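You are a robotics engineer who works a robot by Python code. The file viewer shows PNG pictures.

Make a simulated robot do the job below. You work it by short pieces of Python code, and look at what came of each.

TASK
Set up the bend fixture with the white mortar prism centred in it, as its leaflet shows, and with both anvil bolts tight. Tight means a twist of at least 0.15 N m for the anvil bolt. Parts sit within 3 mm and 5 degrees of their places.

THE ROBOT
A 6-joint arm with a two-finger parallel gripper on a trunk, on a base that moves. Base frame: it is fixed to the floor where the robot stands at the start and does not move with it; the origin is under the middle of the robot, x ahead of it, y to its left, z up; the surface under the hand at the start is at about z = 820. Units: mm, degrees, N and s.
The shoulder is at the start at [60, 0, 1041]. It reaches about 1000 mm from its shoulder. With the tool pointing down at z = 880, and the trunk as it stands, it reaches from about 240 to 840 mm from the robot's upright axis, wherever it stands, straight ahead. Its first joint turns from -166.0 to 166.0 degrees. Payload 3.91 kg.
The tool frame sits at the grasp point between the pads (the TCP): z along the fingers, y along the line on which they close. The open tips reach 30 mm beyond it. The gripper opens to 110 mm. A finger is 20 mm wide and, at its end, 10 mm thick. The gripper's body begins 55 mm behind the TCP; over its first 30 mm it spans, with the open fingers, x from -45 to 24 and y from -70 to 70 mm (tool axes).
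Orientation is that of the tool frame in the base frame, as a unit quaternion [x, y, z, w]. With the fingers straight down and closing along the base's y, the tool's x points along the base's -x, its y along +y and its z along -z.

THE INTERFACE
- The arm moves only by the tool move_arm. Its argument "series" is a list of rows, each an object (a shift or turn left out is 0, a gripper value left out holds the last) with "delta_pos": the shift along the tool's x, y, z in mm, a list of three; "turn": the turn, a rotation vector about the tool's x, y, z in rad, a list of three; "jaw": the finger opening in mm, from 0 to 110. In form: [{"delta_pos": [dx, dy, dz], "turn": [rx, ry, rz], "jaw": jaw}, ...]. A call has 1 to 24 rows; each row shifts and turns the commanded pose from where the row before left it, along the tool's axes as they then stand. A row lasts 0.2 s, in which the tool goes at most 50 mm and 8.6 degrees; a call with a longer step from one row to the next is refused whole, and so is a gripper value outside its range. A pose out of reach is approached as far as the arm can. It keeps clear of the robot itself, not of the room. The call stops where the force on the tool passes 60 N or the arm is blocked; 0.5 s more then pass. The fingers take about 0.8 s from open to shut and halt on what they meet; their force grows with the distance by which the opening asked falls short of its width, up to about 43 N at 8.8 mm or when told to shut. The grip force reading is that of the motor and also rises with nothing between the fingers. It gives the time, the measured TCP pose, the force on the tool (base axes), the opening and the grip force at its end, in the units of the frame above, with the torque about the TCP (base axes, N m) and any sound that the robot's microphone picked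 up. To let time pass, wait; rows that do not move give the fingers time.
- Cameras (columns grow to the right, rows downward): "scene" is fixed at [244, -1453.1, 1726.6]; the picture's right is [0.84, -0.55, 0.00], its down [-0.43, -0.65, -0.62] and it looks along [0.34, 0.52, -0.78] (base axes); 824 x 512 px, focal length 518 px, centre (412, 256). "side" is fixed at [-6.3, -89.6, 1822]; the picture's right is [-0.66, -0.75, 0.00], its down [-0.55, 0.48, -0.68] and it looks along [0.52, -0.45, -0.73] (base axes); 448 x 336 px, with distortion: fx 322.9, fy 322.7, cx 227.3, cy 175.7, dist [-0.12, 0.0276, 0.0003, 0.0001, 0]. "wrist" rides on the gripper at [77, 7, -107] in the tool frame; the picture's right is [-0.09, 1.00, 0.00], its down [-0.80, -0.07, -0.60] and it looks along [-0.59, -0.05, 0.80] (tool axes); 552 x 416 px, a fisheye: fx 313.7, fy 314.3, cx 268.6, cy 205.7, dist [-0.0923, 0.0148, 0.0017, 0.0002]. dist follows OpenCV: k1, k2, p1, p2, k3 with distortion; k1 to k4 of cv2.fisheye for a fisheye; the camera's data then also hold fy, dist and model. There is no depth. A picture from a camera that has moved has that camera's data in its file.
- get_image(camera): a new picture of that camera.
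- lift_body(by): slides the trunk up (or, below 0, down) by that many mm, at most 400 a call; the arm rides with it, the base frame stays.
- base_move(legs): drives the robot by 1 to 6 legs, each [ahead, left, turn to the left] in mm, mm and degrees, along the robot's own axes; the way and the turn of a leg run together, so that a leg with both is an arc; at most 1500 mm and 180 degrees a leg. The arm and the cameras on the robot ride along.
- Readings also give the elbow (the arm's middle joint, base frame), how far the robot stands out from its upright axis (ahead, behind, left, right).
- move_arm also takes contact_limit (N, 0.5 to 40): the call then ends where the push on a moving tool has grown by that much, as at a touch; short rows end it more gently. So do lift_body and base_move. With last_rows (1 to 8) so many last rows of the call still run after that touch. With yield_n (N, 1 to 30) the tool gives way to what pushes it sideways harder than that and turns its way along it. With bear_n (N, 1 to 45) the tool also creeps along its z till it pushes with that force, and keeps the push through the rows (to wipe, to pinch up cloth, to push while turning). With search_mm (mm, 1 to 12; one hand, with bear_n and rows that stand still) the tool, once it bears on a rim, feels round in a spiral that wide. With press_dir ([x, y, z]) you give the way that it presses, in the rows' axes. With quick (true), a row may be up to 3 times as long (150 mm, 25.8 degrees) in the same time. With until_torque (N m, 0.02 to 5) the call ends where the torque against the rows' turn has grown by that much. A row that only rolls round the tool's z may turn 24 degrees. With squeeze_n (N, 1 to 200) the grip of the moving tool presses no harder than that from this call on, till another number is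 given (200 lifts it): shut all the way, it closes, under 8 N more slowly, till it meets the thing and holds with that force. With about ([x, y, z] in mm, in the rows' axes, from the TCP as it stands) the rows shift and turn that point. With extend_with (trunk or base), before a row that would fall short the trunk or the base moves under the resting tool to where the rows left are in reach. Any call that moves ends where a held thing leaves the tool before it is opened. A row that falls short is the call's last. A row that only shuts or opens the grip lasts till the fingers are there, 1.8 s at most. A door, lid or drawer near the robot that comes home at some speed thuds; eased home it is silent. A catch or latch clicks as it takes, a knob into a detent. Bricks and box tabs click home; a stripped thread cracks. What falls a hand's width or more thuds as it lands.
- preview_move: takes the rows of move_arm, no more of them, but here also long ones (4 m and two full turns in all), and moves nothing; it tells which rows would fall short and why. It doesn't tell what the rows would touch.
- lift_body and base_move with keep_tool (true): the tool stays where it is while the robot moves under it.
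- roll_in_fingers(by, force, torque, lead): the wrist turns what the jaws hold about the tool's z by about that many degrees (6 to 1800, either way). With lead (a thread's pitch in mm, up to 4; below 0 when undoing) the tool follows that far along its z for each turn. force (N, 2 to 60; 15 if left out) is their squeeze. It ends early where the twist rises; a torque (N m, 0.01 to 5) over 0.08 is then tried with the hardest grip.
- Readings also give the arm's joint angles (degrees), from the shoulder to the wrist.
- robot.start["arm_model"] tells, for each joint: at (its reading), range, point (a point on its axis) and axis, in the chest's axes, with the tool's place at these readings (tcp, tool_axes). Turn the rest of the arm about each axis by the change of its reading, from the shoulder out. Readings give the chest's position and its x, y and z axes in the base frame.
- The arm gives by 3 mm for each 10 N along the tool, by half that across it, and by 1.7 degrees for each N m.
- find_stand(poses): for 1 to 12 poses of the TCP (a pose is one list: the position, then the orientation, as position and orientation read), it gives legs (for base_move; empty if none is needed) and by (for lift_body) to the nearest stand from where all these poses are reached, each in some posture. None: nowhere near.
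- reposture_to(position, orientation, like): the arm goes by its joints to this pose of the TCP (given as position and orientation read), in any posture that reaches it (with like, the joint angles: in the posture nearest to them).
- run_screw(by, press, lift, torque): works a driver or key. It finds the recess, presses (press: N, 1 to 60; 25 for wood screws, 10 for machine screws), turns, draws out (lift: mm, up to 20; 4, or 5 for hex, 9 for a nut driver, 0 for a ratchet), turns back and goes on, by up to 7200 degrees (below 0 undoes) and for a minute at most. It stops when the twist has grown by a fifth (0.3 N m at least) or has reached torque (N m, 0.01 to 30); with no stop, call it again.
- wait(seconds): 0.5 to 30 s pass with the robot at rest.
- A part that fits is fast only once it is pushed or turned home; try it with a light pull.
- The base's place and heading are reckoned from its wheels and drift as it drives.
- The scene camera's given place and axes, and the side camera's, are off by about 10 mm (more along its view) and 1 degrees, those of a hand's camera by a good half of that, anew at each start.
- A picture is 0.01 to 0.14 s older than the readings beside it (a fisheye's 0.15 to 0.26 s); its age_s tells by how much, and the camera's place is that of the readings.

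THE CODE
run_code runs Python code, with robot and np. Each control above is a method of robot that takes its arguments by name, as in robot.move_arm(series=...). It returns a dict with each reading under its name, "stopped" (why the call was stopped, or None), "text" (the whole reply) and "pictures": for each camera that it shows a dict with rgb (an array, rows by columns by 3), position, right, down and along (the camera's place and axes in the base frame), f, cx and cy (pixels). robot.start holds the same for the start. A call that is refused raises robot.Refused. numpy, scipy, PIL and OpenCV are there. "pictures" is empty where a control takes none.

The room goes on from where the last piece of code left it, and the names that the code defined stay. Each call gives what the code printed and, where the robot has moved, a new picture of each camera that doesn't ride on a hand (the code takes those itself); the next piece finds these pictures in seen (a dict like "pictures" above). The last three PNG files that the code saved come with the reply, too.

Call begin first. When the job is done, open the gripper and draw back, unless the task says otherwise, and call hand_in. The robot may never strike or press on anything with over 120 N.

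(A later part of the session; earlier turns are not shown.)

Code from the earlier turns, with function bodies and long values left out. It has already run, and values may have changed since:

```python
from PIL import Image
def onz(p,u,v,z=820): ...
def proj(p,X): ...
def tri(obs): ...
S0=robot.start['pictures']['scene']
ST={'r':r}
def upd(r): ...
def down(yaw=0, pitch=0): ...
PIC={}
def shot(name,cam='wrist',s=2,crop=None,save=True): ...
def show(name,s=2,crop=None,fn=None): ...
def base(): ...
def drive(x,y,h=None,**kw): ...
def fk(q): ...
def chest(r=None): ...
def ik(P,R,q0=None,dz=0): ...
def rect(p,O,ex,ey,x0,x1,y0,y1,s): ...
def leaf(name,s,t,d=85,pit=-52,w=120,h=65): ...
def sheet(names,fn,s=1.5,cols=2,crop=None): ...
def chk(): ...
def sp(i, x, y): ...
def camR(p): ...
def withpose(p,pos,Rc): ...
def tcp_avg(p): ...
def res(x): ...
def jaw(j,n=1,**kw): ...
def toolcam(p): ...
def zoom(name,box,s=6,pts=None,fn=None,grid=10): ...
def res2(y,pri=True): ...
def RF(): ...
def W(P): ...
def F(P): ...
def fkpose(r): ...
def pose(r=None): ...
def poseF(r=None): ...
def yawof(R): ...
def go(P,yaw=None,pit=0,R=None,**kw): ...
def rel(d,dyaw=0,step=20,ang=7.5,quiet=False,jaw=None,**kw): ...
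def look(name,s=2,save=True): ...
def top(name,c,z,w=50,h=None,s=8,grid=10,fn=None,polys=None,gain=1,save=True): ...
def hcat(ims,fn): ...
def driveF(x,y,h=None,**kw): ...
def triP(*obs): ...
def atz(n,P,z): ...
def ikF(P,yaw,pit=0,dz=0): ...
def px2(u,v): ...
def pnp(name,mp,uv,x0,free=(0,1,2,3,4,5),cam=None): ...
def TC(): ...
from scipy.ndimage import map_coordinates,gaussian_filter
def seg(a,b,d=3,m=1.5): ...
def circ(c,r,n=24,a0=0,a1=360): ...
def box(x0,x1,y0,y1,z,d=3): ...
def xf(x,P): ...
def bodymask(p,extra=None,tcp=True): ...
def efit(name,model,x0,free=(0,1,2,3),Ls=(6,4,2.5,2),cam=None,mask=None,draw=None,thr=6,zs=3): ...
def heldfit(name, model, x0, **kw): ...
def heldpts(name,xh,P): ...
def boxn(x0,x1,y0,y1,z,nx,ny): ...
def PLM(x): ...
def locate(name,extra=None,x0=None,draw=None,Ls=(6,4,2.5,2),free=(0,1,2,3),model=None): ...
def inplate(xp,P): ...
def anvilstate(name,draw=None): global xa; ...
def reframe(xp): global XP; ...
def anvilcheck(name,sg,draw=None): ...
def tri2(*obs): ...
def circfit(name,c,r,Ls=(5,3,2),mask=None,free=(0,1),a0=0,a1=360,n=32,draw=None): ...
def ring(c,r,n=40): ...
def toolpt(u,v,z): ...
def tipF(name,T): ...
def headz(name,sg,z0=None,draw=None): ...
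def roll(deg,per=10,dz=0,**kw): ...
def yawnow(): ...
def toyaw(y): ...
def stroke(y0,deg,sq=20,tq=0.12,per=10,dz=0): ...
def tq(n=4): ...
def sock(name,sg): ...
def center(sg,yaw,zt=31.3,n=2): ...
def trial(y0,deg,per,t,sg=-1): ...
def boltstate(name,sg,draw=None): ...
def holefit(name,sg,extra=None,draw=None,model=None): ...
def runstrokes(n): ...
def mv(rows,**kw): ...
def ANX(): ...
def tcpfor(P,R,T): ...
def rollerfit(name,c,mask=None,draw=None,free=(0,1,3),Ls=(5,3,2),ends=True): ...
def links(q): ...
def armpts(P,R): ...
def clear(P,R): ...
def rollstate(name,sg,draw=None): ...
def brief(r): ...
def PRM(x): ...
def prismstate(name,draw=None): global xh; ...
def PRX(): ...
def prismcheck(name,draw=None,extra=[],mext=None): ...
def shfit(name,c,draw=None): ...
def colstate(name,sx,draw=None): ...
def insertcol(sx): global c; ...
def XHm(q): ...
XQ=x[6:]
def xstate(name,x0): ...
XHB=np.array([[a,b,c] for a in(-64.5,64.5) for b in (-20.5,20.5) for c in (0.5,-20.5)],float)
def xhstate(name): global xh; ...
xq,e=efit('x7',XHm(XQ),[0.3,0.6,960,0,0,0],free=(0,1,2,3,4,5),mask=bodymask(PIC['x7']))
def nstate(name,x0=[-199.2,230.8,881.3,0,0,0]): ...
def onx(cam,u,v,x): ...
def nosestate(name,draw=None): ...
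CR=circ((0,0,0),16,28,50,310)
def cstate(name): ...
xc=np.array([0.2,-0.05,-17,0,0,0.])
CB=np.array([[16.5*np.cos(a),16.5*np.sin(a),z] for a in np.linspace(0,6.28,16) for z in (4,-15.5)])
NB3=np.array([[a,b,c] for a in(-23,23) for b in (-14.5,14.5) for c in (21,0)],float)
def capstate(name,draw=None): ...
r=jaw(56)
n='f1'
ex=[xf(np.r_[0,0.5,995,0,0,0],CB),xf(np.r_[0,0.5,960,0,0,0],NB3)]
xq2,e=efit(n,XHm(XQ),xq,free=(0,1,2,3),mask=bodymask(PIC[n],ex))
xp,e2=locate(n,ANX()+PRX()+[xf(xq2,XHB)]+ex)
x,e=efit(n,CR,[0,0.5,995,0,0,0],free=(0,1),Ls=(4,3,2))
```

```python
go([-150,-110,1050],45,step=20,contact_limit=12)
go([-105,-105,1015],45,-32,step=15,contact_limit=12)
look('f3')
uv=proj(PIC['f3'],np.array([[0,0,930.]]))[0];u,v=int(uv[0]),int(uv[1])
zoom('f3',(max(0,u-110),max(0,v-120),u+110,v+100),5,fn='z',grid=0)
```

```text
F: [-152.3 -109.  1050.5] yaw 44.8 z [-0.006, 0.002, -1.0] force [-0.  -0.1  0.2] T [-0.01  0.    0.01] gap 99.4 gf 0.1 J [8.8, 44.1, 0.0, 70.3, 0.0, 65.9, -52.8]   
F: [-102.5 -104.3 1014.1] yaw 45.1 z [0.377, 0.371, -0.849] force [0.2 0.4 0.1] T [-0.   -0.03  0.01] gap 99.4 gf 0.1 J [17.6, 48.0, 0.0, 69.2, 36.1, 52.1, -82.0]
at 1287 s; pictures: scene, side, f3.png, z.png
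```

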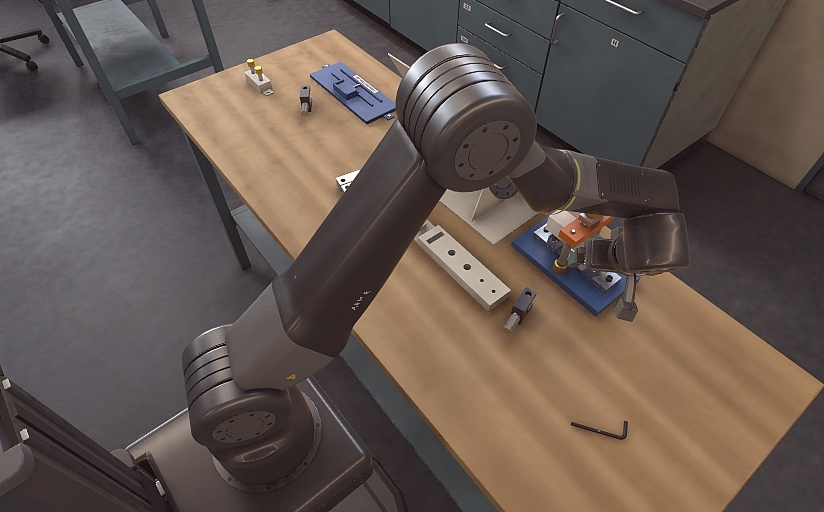

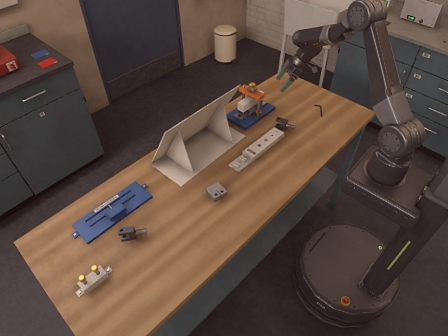

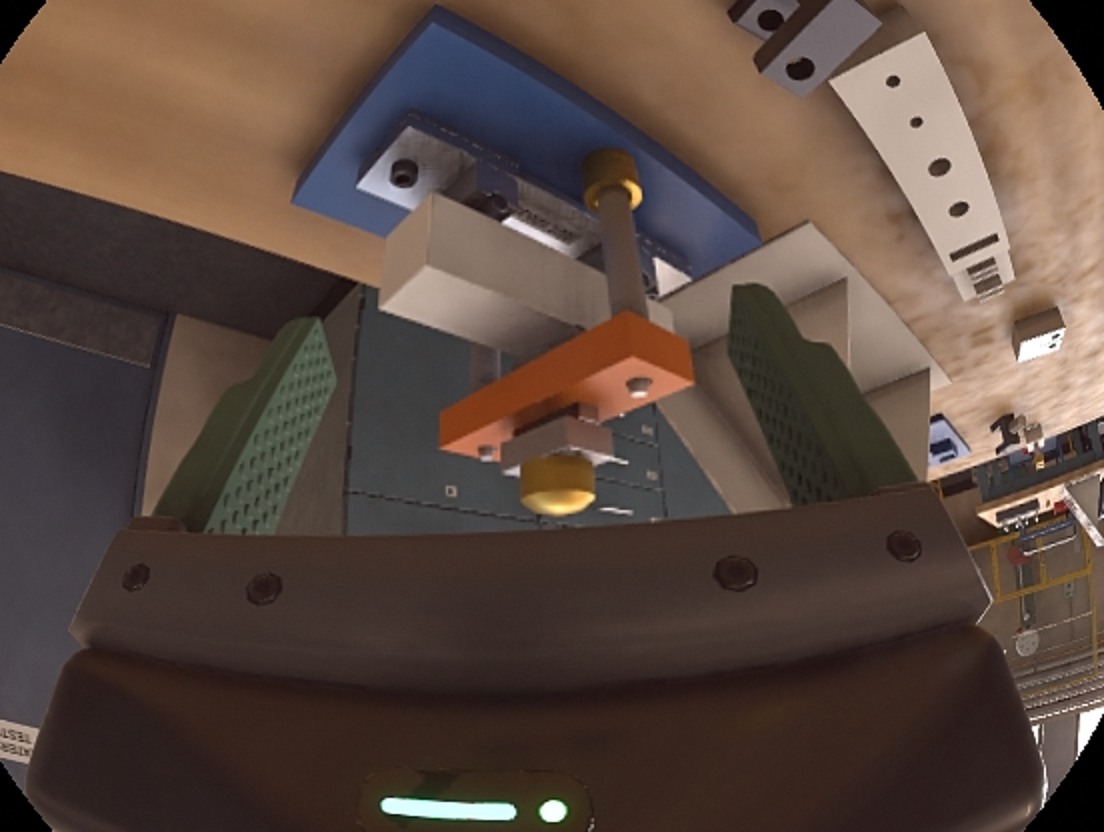

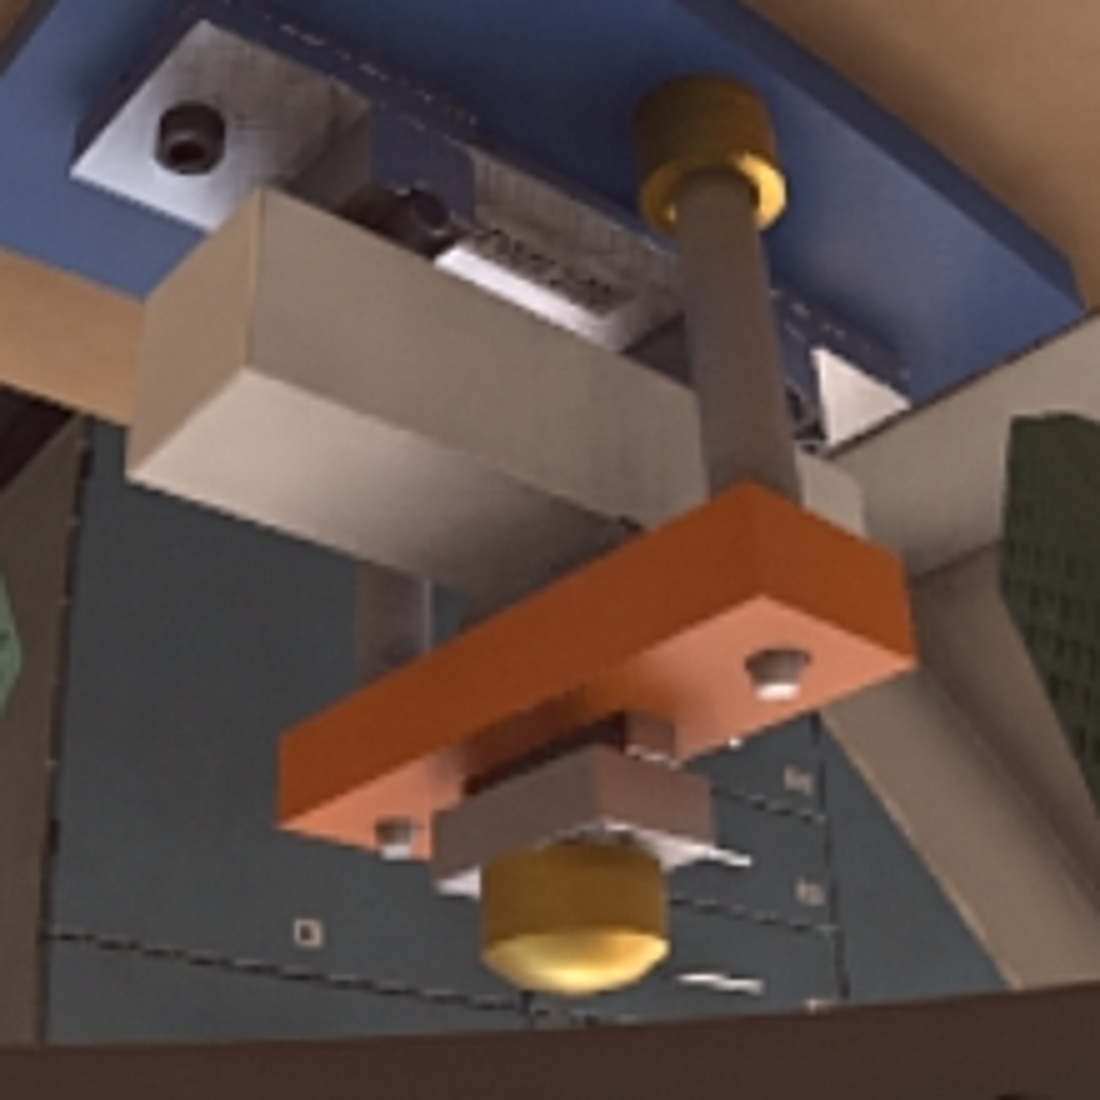

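```python
for n in ('f1','n11','f3'):
    ex=[xf(np.r_[0,0.5,995,0,0,0],CB),xf(np.r_[0,0.5,960,0,0,0],NB3),xf(np.r_[-0.5,0.5,960,0,0,0],XHB),np.array([[-50+a,b,z] for a in(-9,9) for b in(-9,9) for z in (840,940)],float)]
    try:prismcheck(n,extra=ex,mext=ex)
    except Exception as e:print(n,e)
go([-170,-120,1070],45,0,step=20,contact_limit=12)
go([-380,-60,1080],0,0,step=25)
print(list(PIC.keys()))
import glob;print(sorted(glob.glob('*.png')))
print(type(S0), S0.keys() if isinstance(S0,dict) else S0.shape)
```

```text
plate [ -0.43   0.72 839.77   0.03   0.     0.  ] (138, 0.08, 1.0) prism in plate [ 1.11 -0.9  80.07] ang 89.98 (71, 0.21, 0.89)
plate [ -0.48  -0.34 839.27  -0.03   0.     0.  ] (125, 0.09, 1.0) prism in plate [ 1.12 -0.66 80.08] ang 89.97 (65, 0.13, 0.97)
plate [  0.62   0.43 839.81  -0.05   0.     0.  ] (110, 0.13, 0.89) prism in plate [ 3.56  0.91 78.46] ang 90.06 (51, 0.1, 0.96)
F: [-169.4 -121.1 1070.8] yaw 45.0 z [0.0, 0.005, -1.0] force [-0.9  0.1  0. ] T [-0.02 -0.01  0.01] gap 99.4 gf 0.1 J [10.3, 40.9, 0.0, 72.3, 0.3, 66.8, -54.6]   
F: [-381.5  -59.4 1077.6] yaw 0.1 z [0.009, 0.0, -1.0] force [ 0.5  0.5 -0.2] T [-0.03 -0.01 -0.03] gap 99.4 gf 0.0 J [5.7, 15.7, 0.0, 110.0, 0.1, 53.8, -5.0]   
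['a1', 'a2', 'a3', 'f1', 'f2', 'l0', 'l1', 'l2', 'l3', 'l4', 'l5', 'l6', 'l7', 'l8', 'p0', 'p1', 'p2', 'p3', 'p4', 'p5', 'p6', 'j110', 'j60', 'j20', 'j0', 'w1', 'w2', 'a4', 'a5', 'a6', 'g', 'g2', 'q1', 'p1F', 'p2F', 'p3F', 'p4F', 'p5F', 'p6F', 'q2', 'q3', 'q4', 'q5', 'q6', 'a7', 'a8', 'q7', 'q8', 'q9', 'r1', 'r2', 'b1', 'b2', 'b3', 'b4', 'b5', 'b6', 'b7', 'b8', 's0', 's1', 's2', 's3', 's', 'c', 'sc', 'v1', 'f3', 'f4', 'f5', 'v2', 'r3', 'r4', 'g3', 'g4', 'm1', 'm2', 'v3', 'v4', 'k1', 'k2', 'gc', 'g2pre', 'g2b', 'g5', 'x1', 'x2', 'x3', 'x4', 'x5', 'x6', 'x7', 'n1', 'n2', 'n3', 'n4', 'n5', 'n5b', 'n6', 'n7', 'n8', 'n9', 'n10', 'n11', 'c1', 'c2', 'c3', 'c4', 'c5']
['a1.png', 'a2.png', 'a3.png', 'a4.png', 'a5.png', 'a6.png', 'a7.png', 'a8.png', 'b1_t.png', 'b2.png', 'b3.png', 'b4.png', 'b5.png', 'b6.png', 'b7.png', 'b8.png', 'c1.png', 'c1z.png', 'c2.png', 'c2z.png', 'c3.png', 'c4.png', 'c5.png', 'cf.png', 'd1.png', 'd2.png', 'diff.png', 'dp2.png', 'dp3.png', 'f1.png', 'f2.png', 'f3.png', 'f4.png', 'f5.png', 'g.png', 'g2.png', 'g2b.png', 'g2pre.png', 'g3.png', 'g5.png', 'j110.png', 'j20.png', 'j60.png', 'k1.png', 'k2.png', 'l0.png', 'l1.png', 'l2.png', 'l3.png', 'l4.png', 'l5.png', 'l6.png', 'l7.png', 'l8.png', 'm1.png', 'm2.png', 'n1.png', 'n10.png', 'n11.png', 'n2.png', 'n2z.png', 'n3.png', 'n3z.png', 'n4.png', 'n6.png', 'n8.png', 'nf.png', 'p0.png', 'q1.png', 'q3.png', 'q5.png', 'q6.png', 'q7.png', 'q8.png', 'q9.png', 'r.png', 'r1.png', 'r2.png', 'r3.png', 'r4.png', 's.png', 'sc.png', 'sh.png', 't.png', 'v1.png', 'v2.png', 'v4.png', 'w.png', 'w1.png', 'w2.png', 'x1.png', 'x1f.png', 'x2.png', 'x2f.png', 'x3.png', 'x4.png', 'x5.png', 'x6.png', 'x7.png', 'z.png']
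<class 'dict'> dict_keys(['position', 'right', 'down', 'along', 'f', 'cx', 'cy', 'age_s', 'rgb'])
at 1294 s; pictures: scene, side
```

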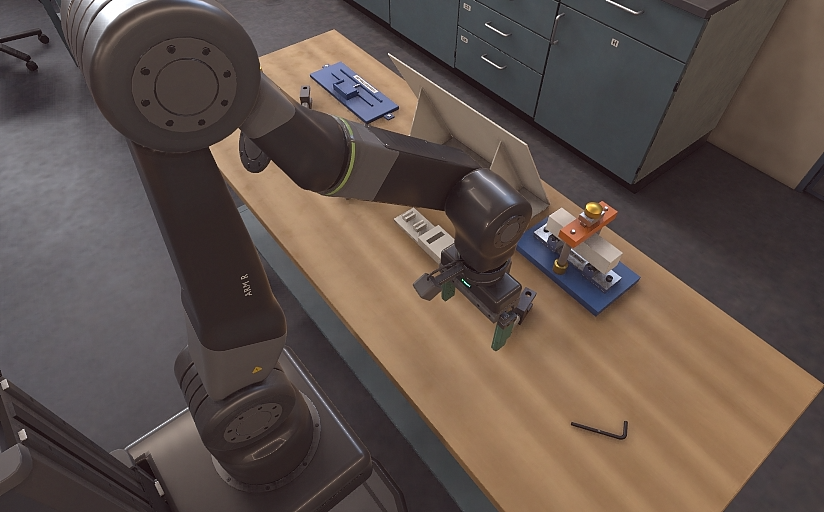

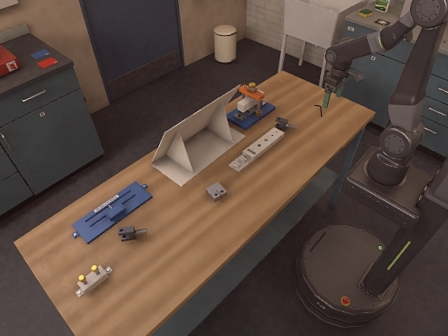

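```python
ex=[xf(np.r_[0,0.5,995,0,0,0],CB),xf(np.r_[0,0.5,960,0,0,0],NB3),xf(np.r_[-0.5,0.5,960,0,0,0],XHB),np.array([[-50+a,b,z] for a in(-9,9) for b in(-9,9) for z in (840,940)],float)]
xp,e=locate('f3',ANX()+PRX()+ex)
x,e2=efit('f3',PRM,np.r_[xp[:3]+[0,0,80],90,0,0,80,20],free=(0,1,3),Ls=(4,3,2),mask=bodymask(PIC['f3'],ex));print(inplate(xp,x[:3]),x[3]-xp[3],e2)
S1=robot.get_image(camera='scene')['pictures']['scene']
a=S0['rgb'].astype(float);b=S1['rgb'].astype(float)
d=np.clip(np.abs(gaussian_filter(a,(1,1,0))-gaussian_filter(b,(1,1,0))).max(2)*4,0,255).astype(np.uint8)
Image.fromarray(np.vstack([S0['rgb'],np.dstack([d]*3)])).save('diff.png')
ims=[Image.fromarray(PIC[n]['rgb']).rotate(180) for n in ['l1','l2','l3','l4','l5','l6','l7','l8']]
Image.fromarray(np.vstack([np.hstack([np.array(i) for i in ims[k:k+4]]) for k in (0,4)])).save('lf.png')
```

```text
[ 1.48 -0.17 80.  ] 90.06759808584502 (49, 0.13, 0.96)
at 1294 s; pictures: diff.png
```

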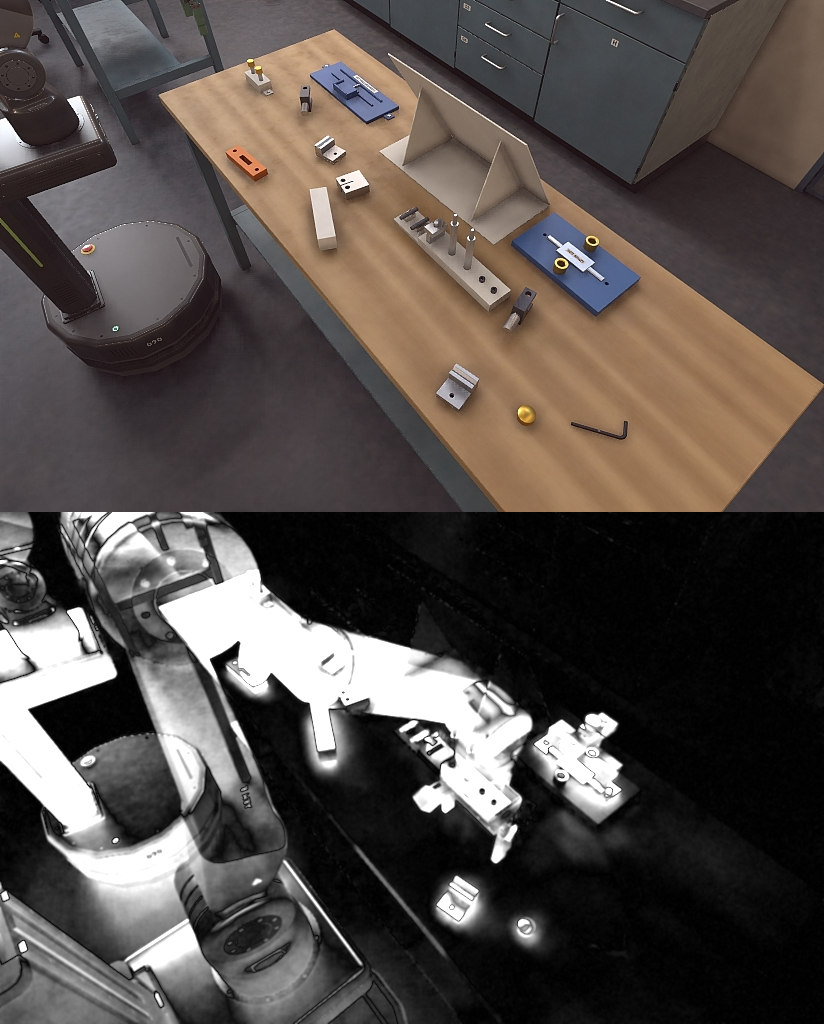

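```python
ims=[Image.fromarray(PIC[n]['rgb']).resize((414,312)) for n in ['l0','l1','l2','l3','l4','l5','l6','l7','l8']]
Image.fromarray(np.vstack([np.hstack([np.array(i) for i in ims[k:k+3]]) for k in (0,3,6)])).save('lf.png')
for n in ('l4','l8'):
    Image.fromarray(PIC[n]['rgb']).resize((1104,832),Image.BICUBIC).save('lv_'+n+'.png')
```

```text
at 1294 s; pictures: lf.png, lv_l4.png, lv_l8.png
```

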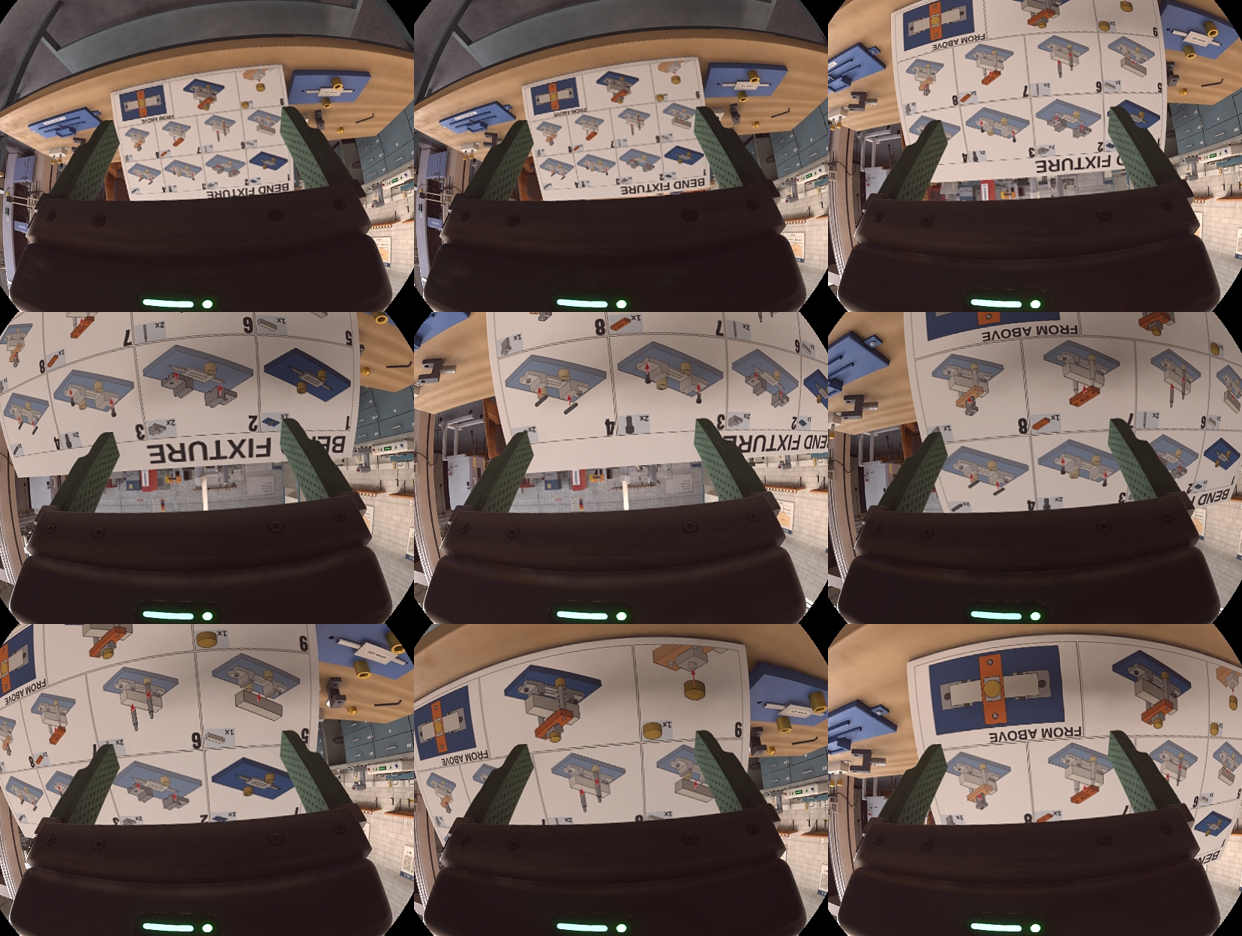

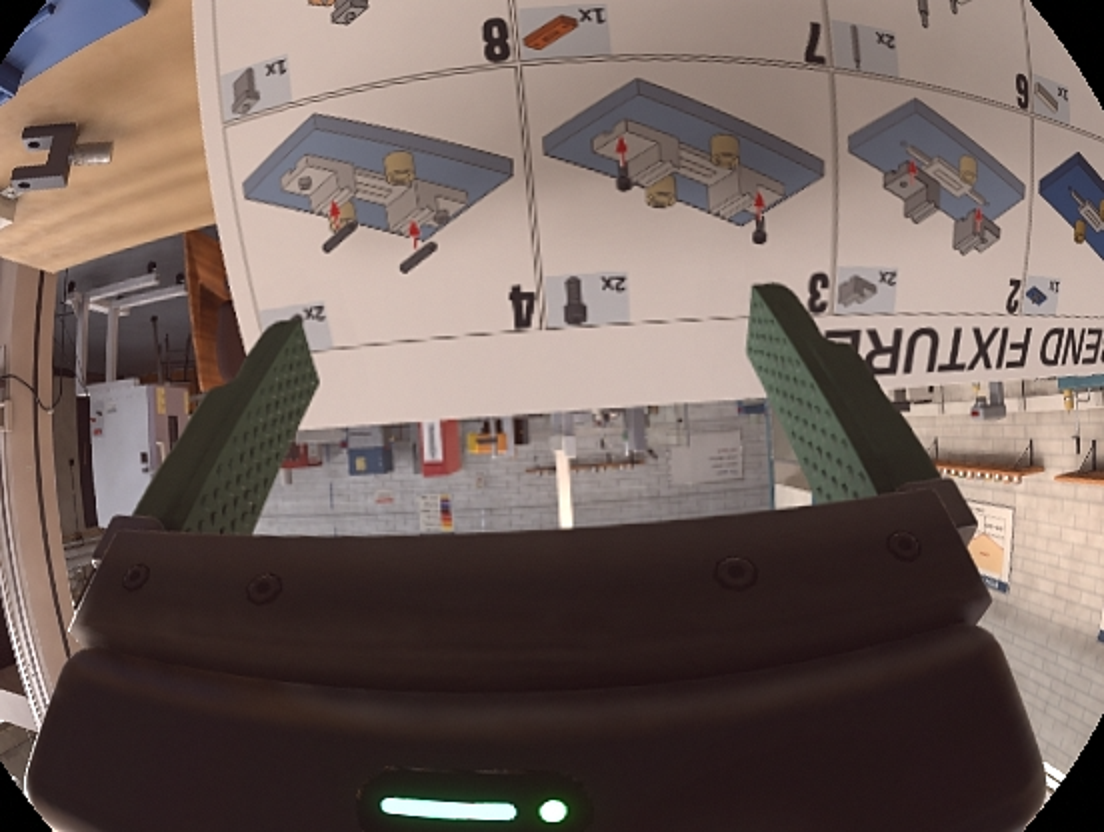

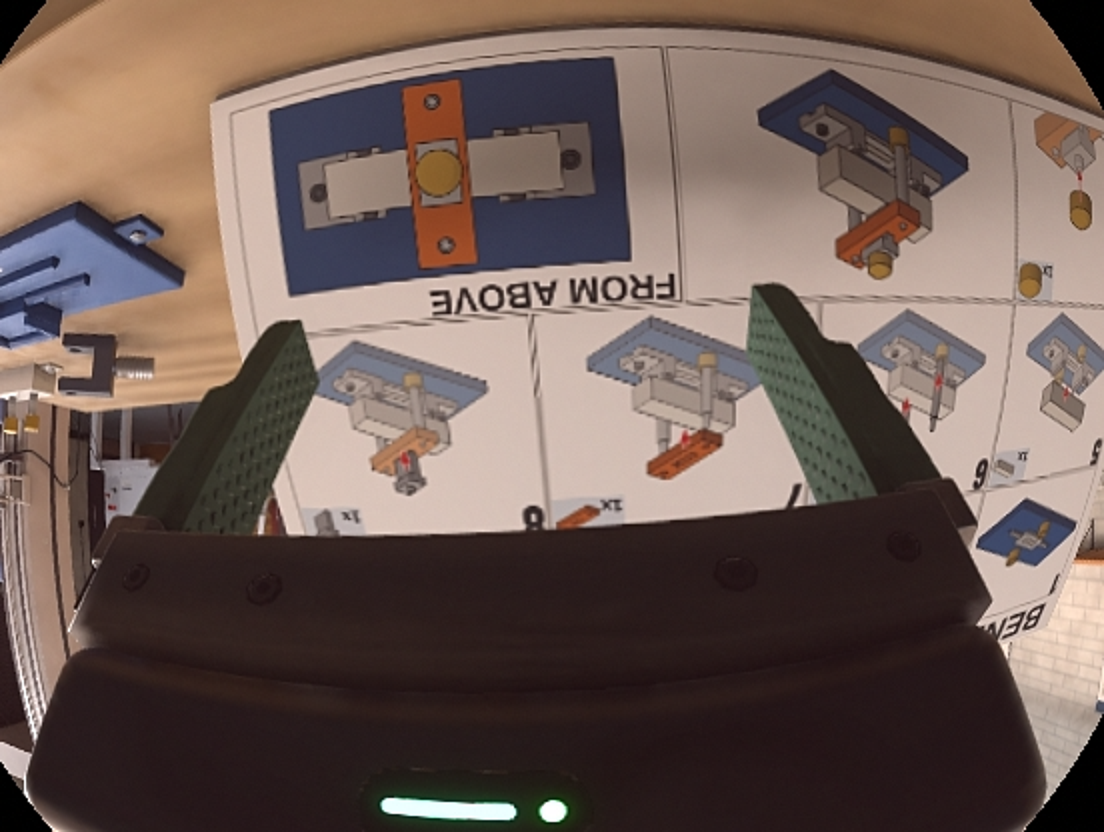

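```python
go([-330,-230,1060],0,0,step=25)
r=upd(robot.wait(seconds=3));print(r['stops so far'],r['finger_gap'])
S1=robot.get_image(camera='scene')['pictures']['scene']
b=S1['rgb'].astype(float)
d=np.clip(np.abs(gaussian_filter(a,(1,1,0))-gaussian_filter(b,(1,1,0))).max(2)*4,0,255).astype(np.uint8)
Image.fromarray(d).save('diff.png')
```

```text
F: [-328.9 -229.1 1059.7] yaw 0.1 z [0.001, 0.0, -1.0] force [-0.3 -0.2  0.9] T [-0.01  0.01 -0.01] gap 99.4 gf 0.0 J [27.5, 31.0, 0.0, 91.5, -0.1, 57.4, -26.7]   
1, the hardest at 85 N 99.4
at 1299 s; pictures: scene, side, diff.png
```

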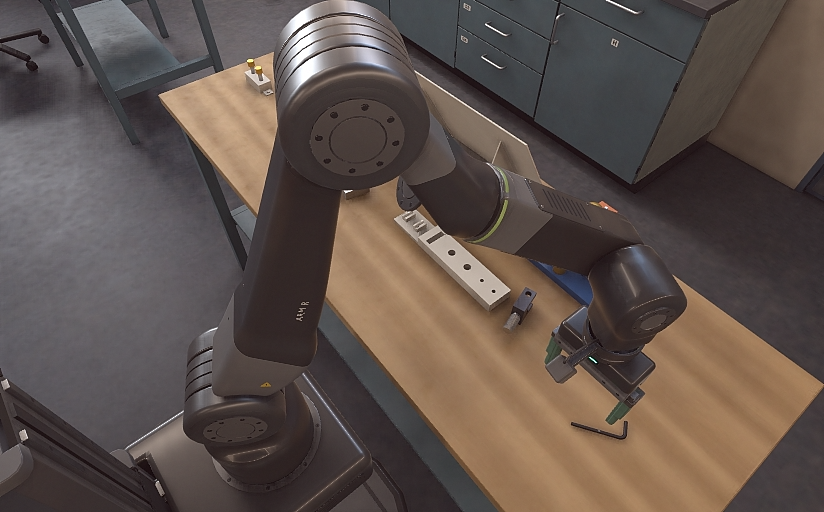

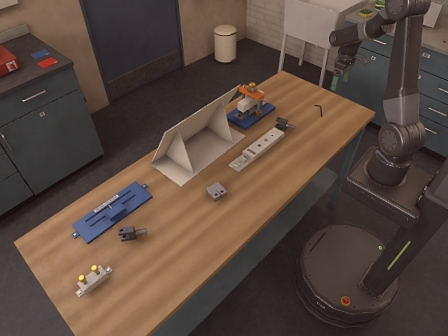

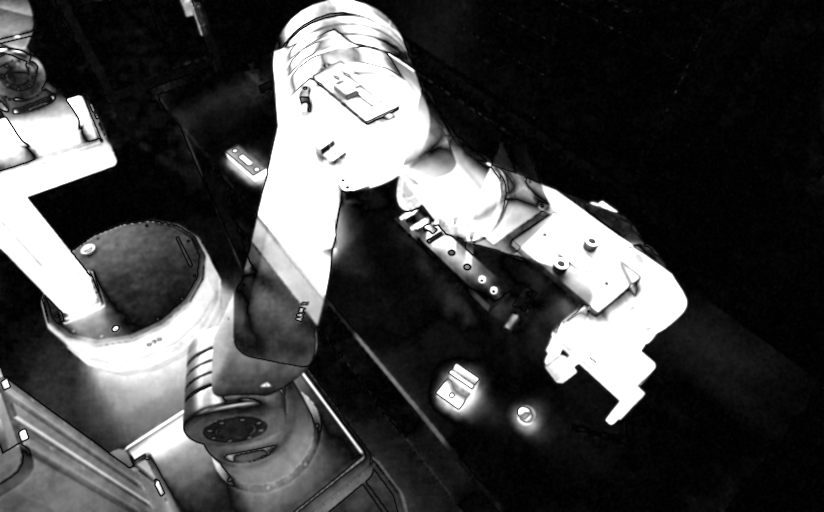

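Request:
hand_in()

```text
Handed in.
```

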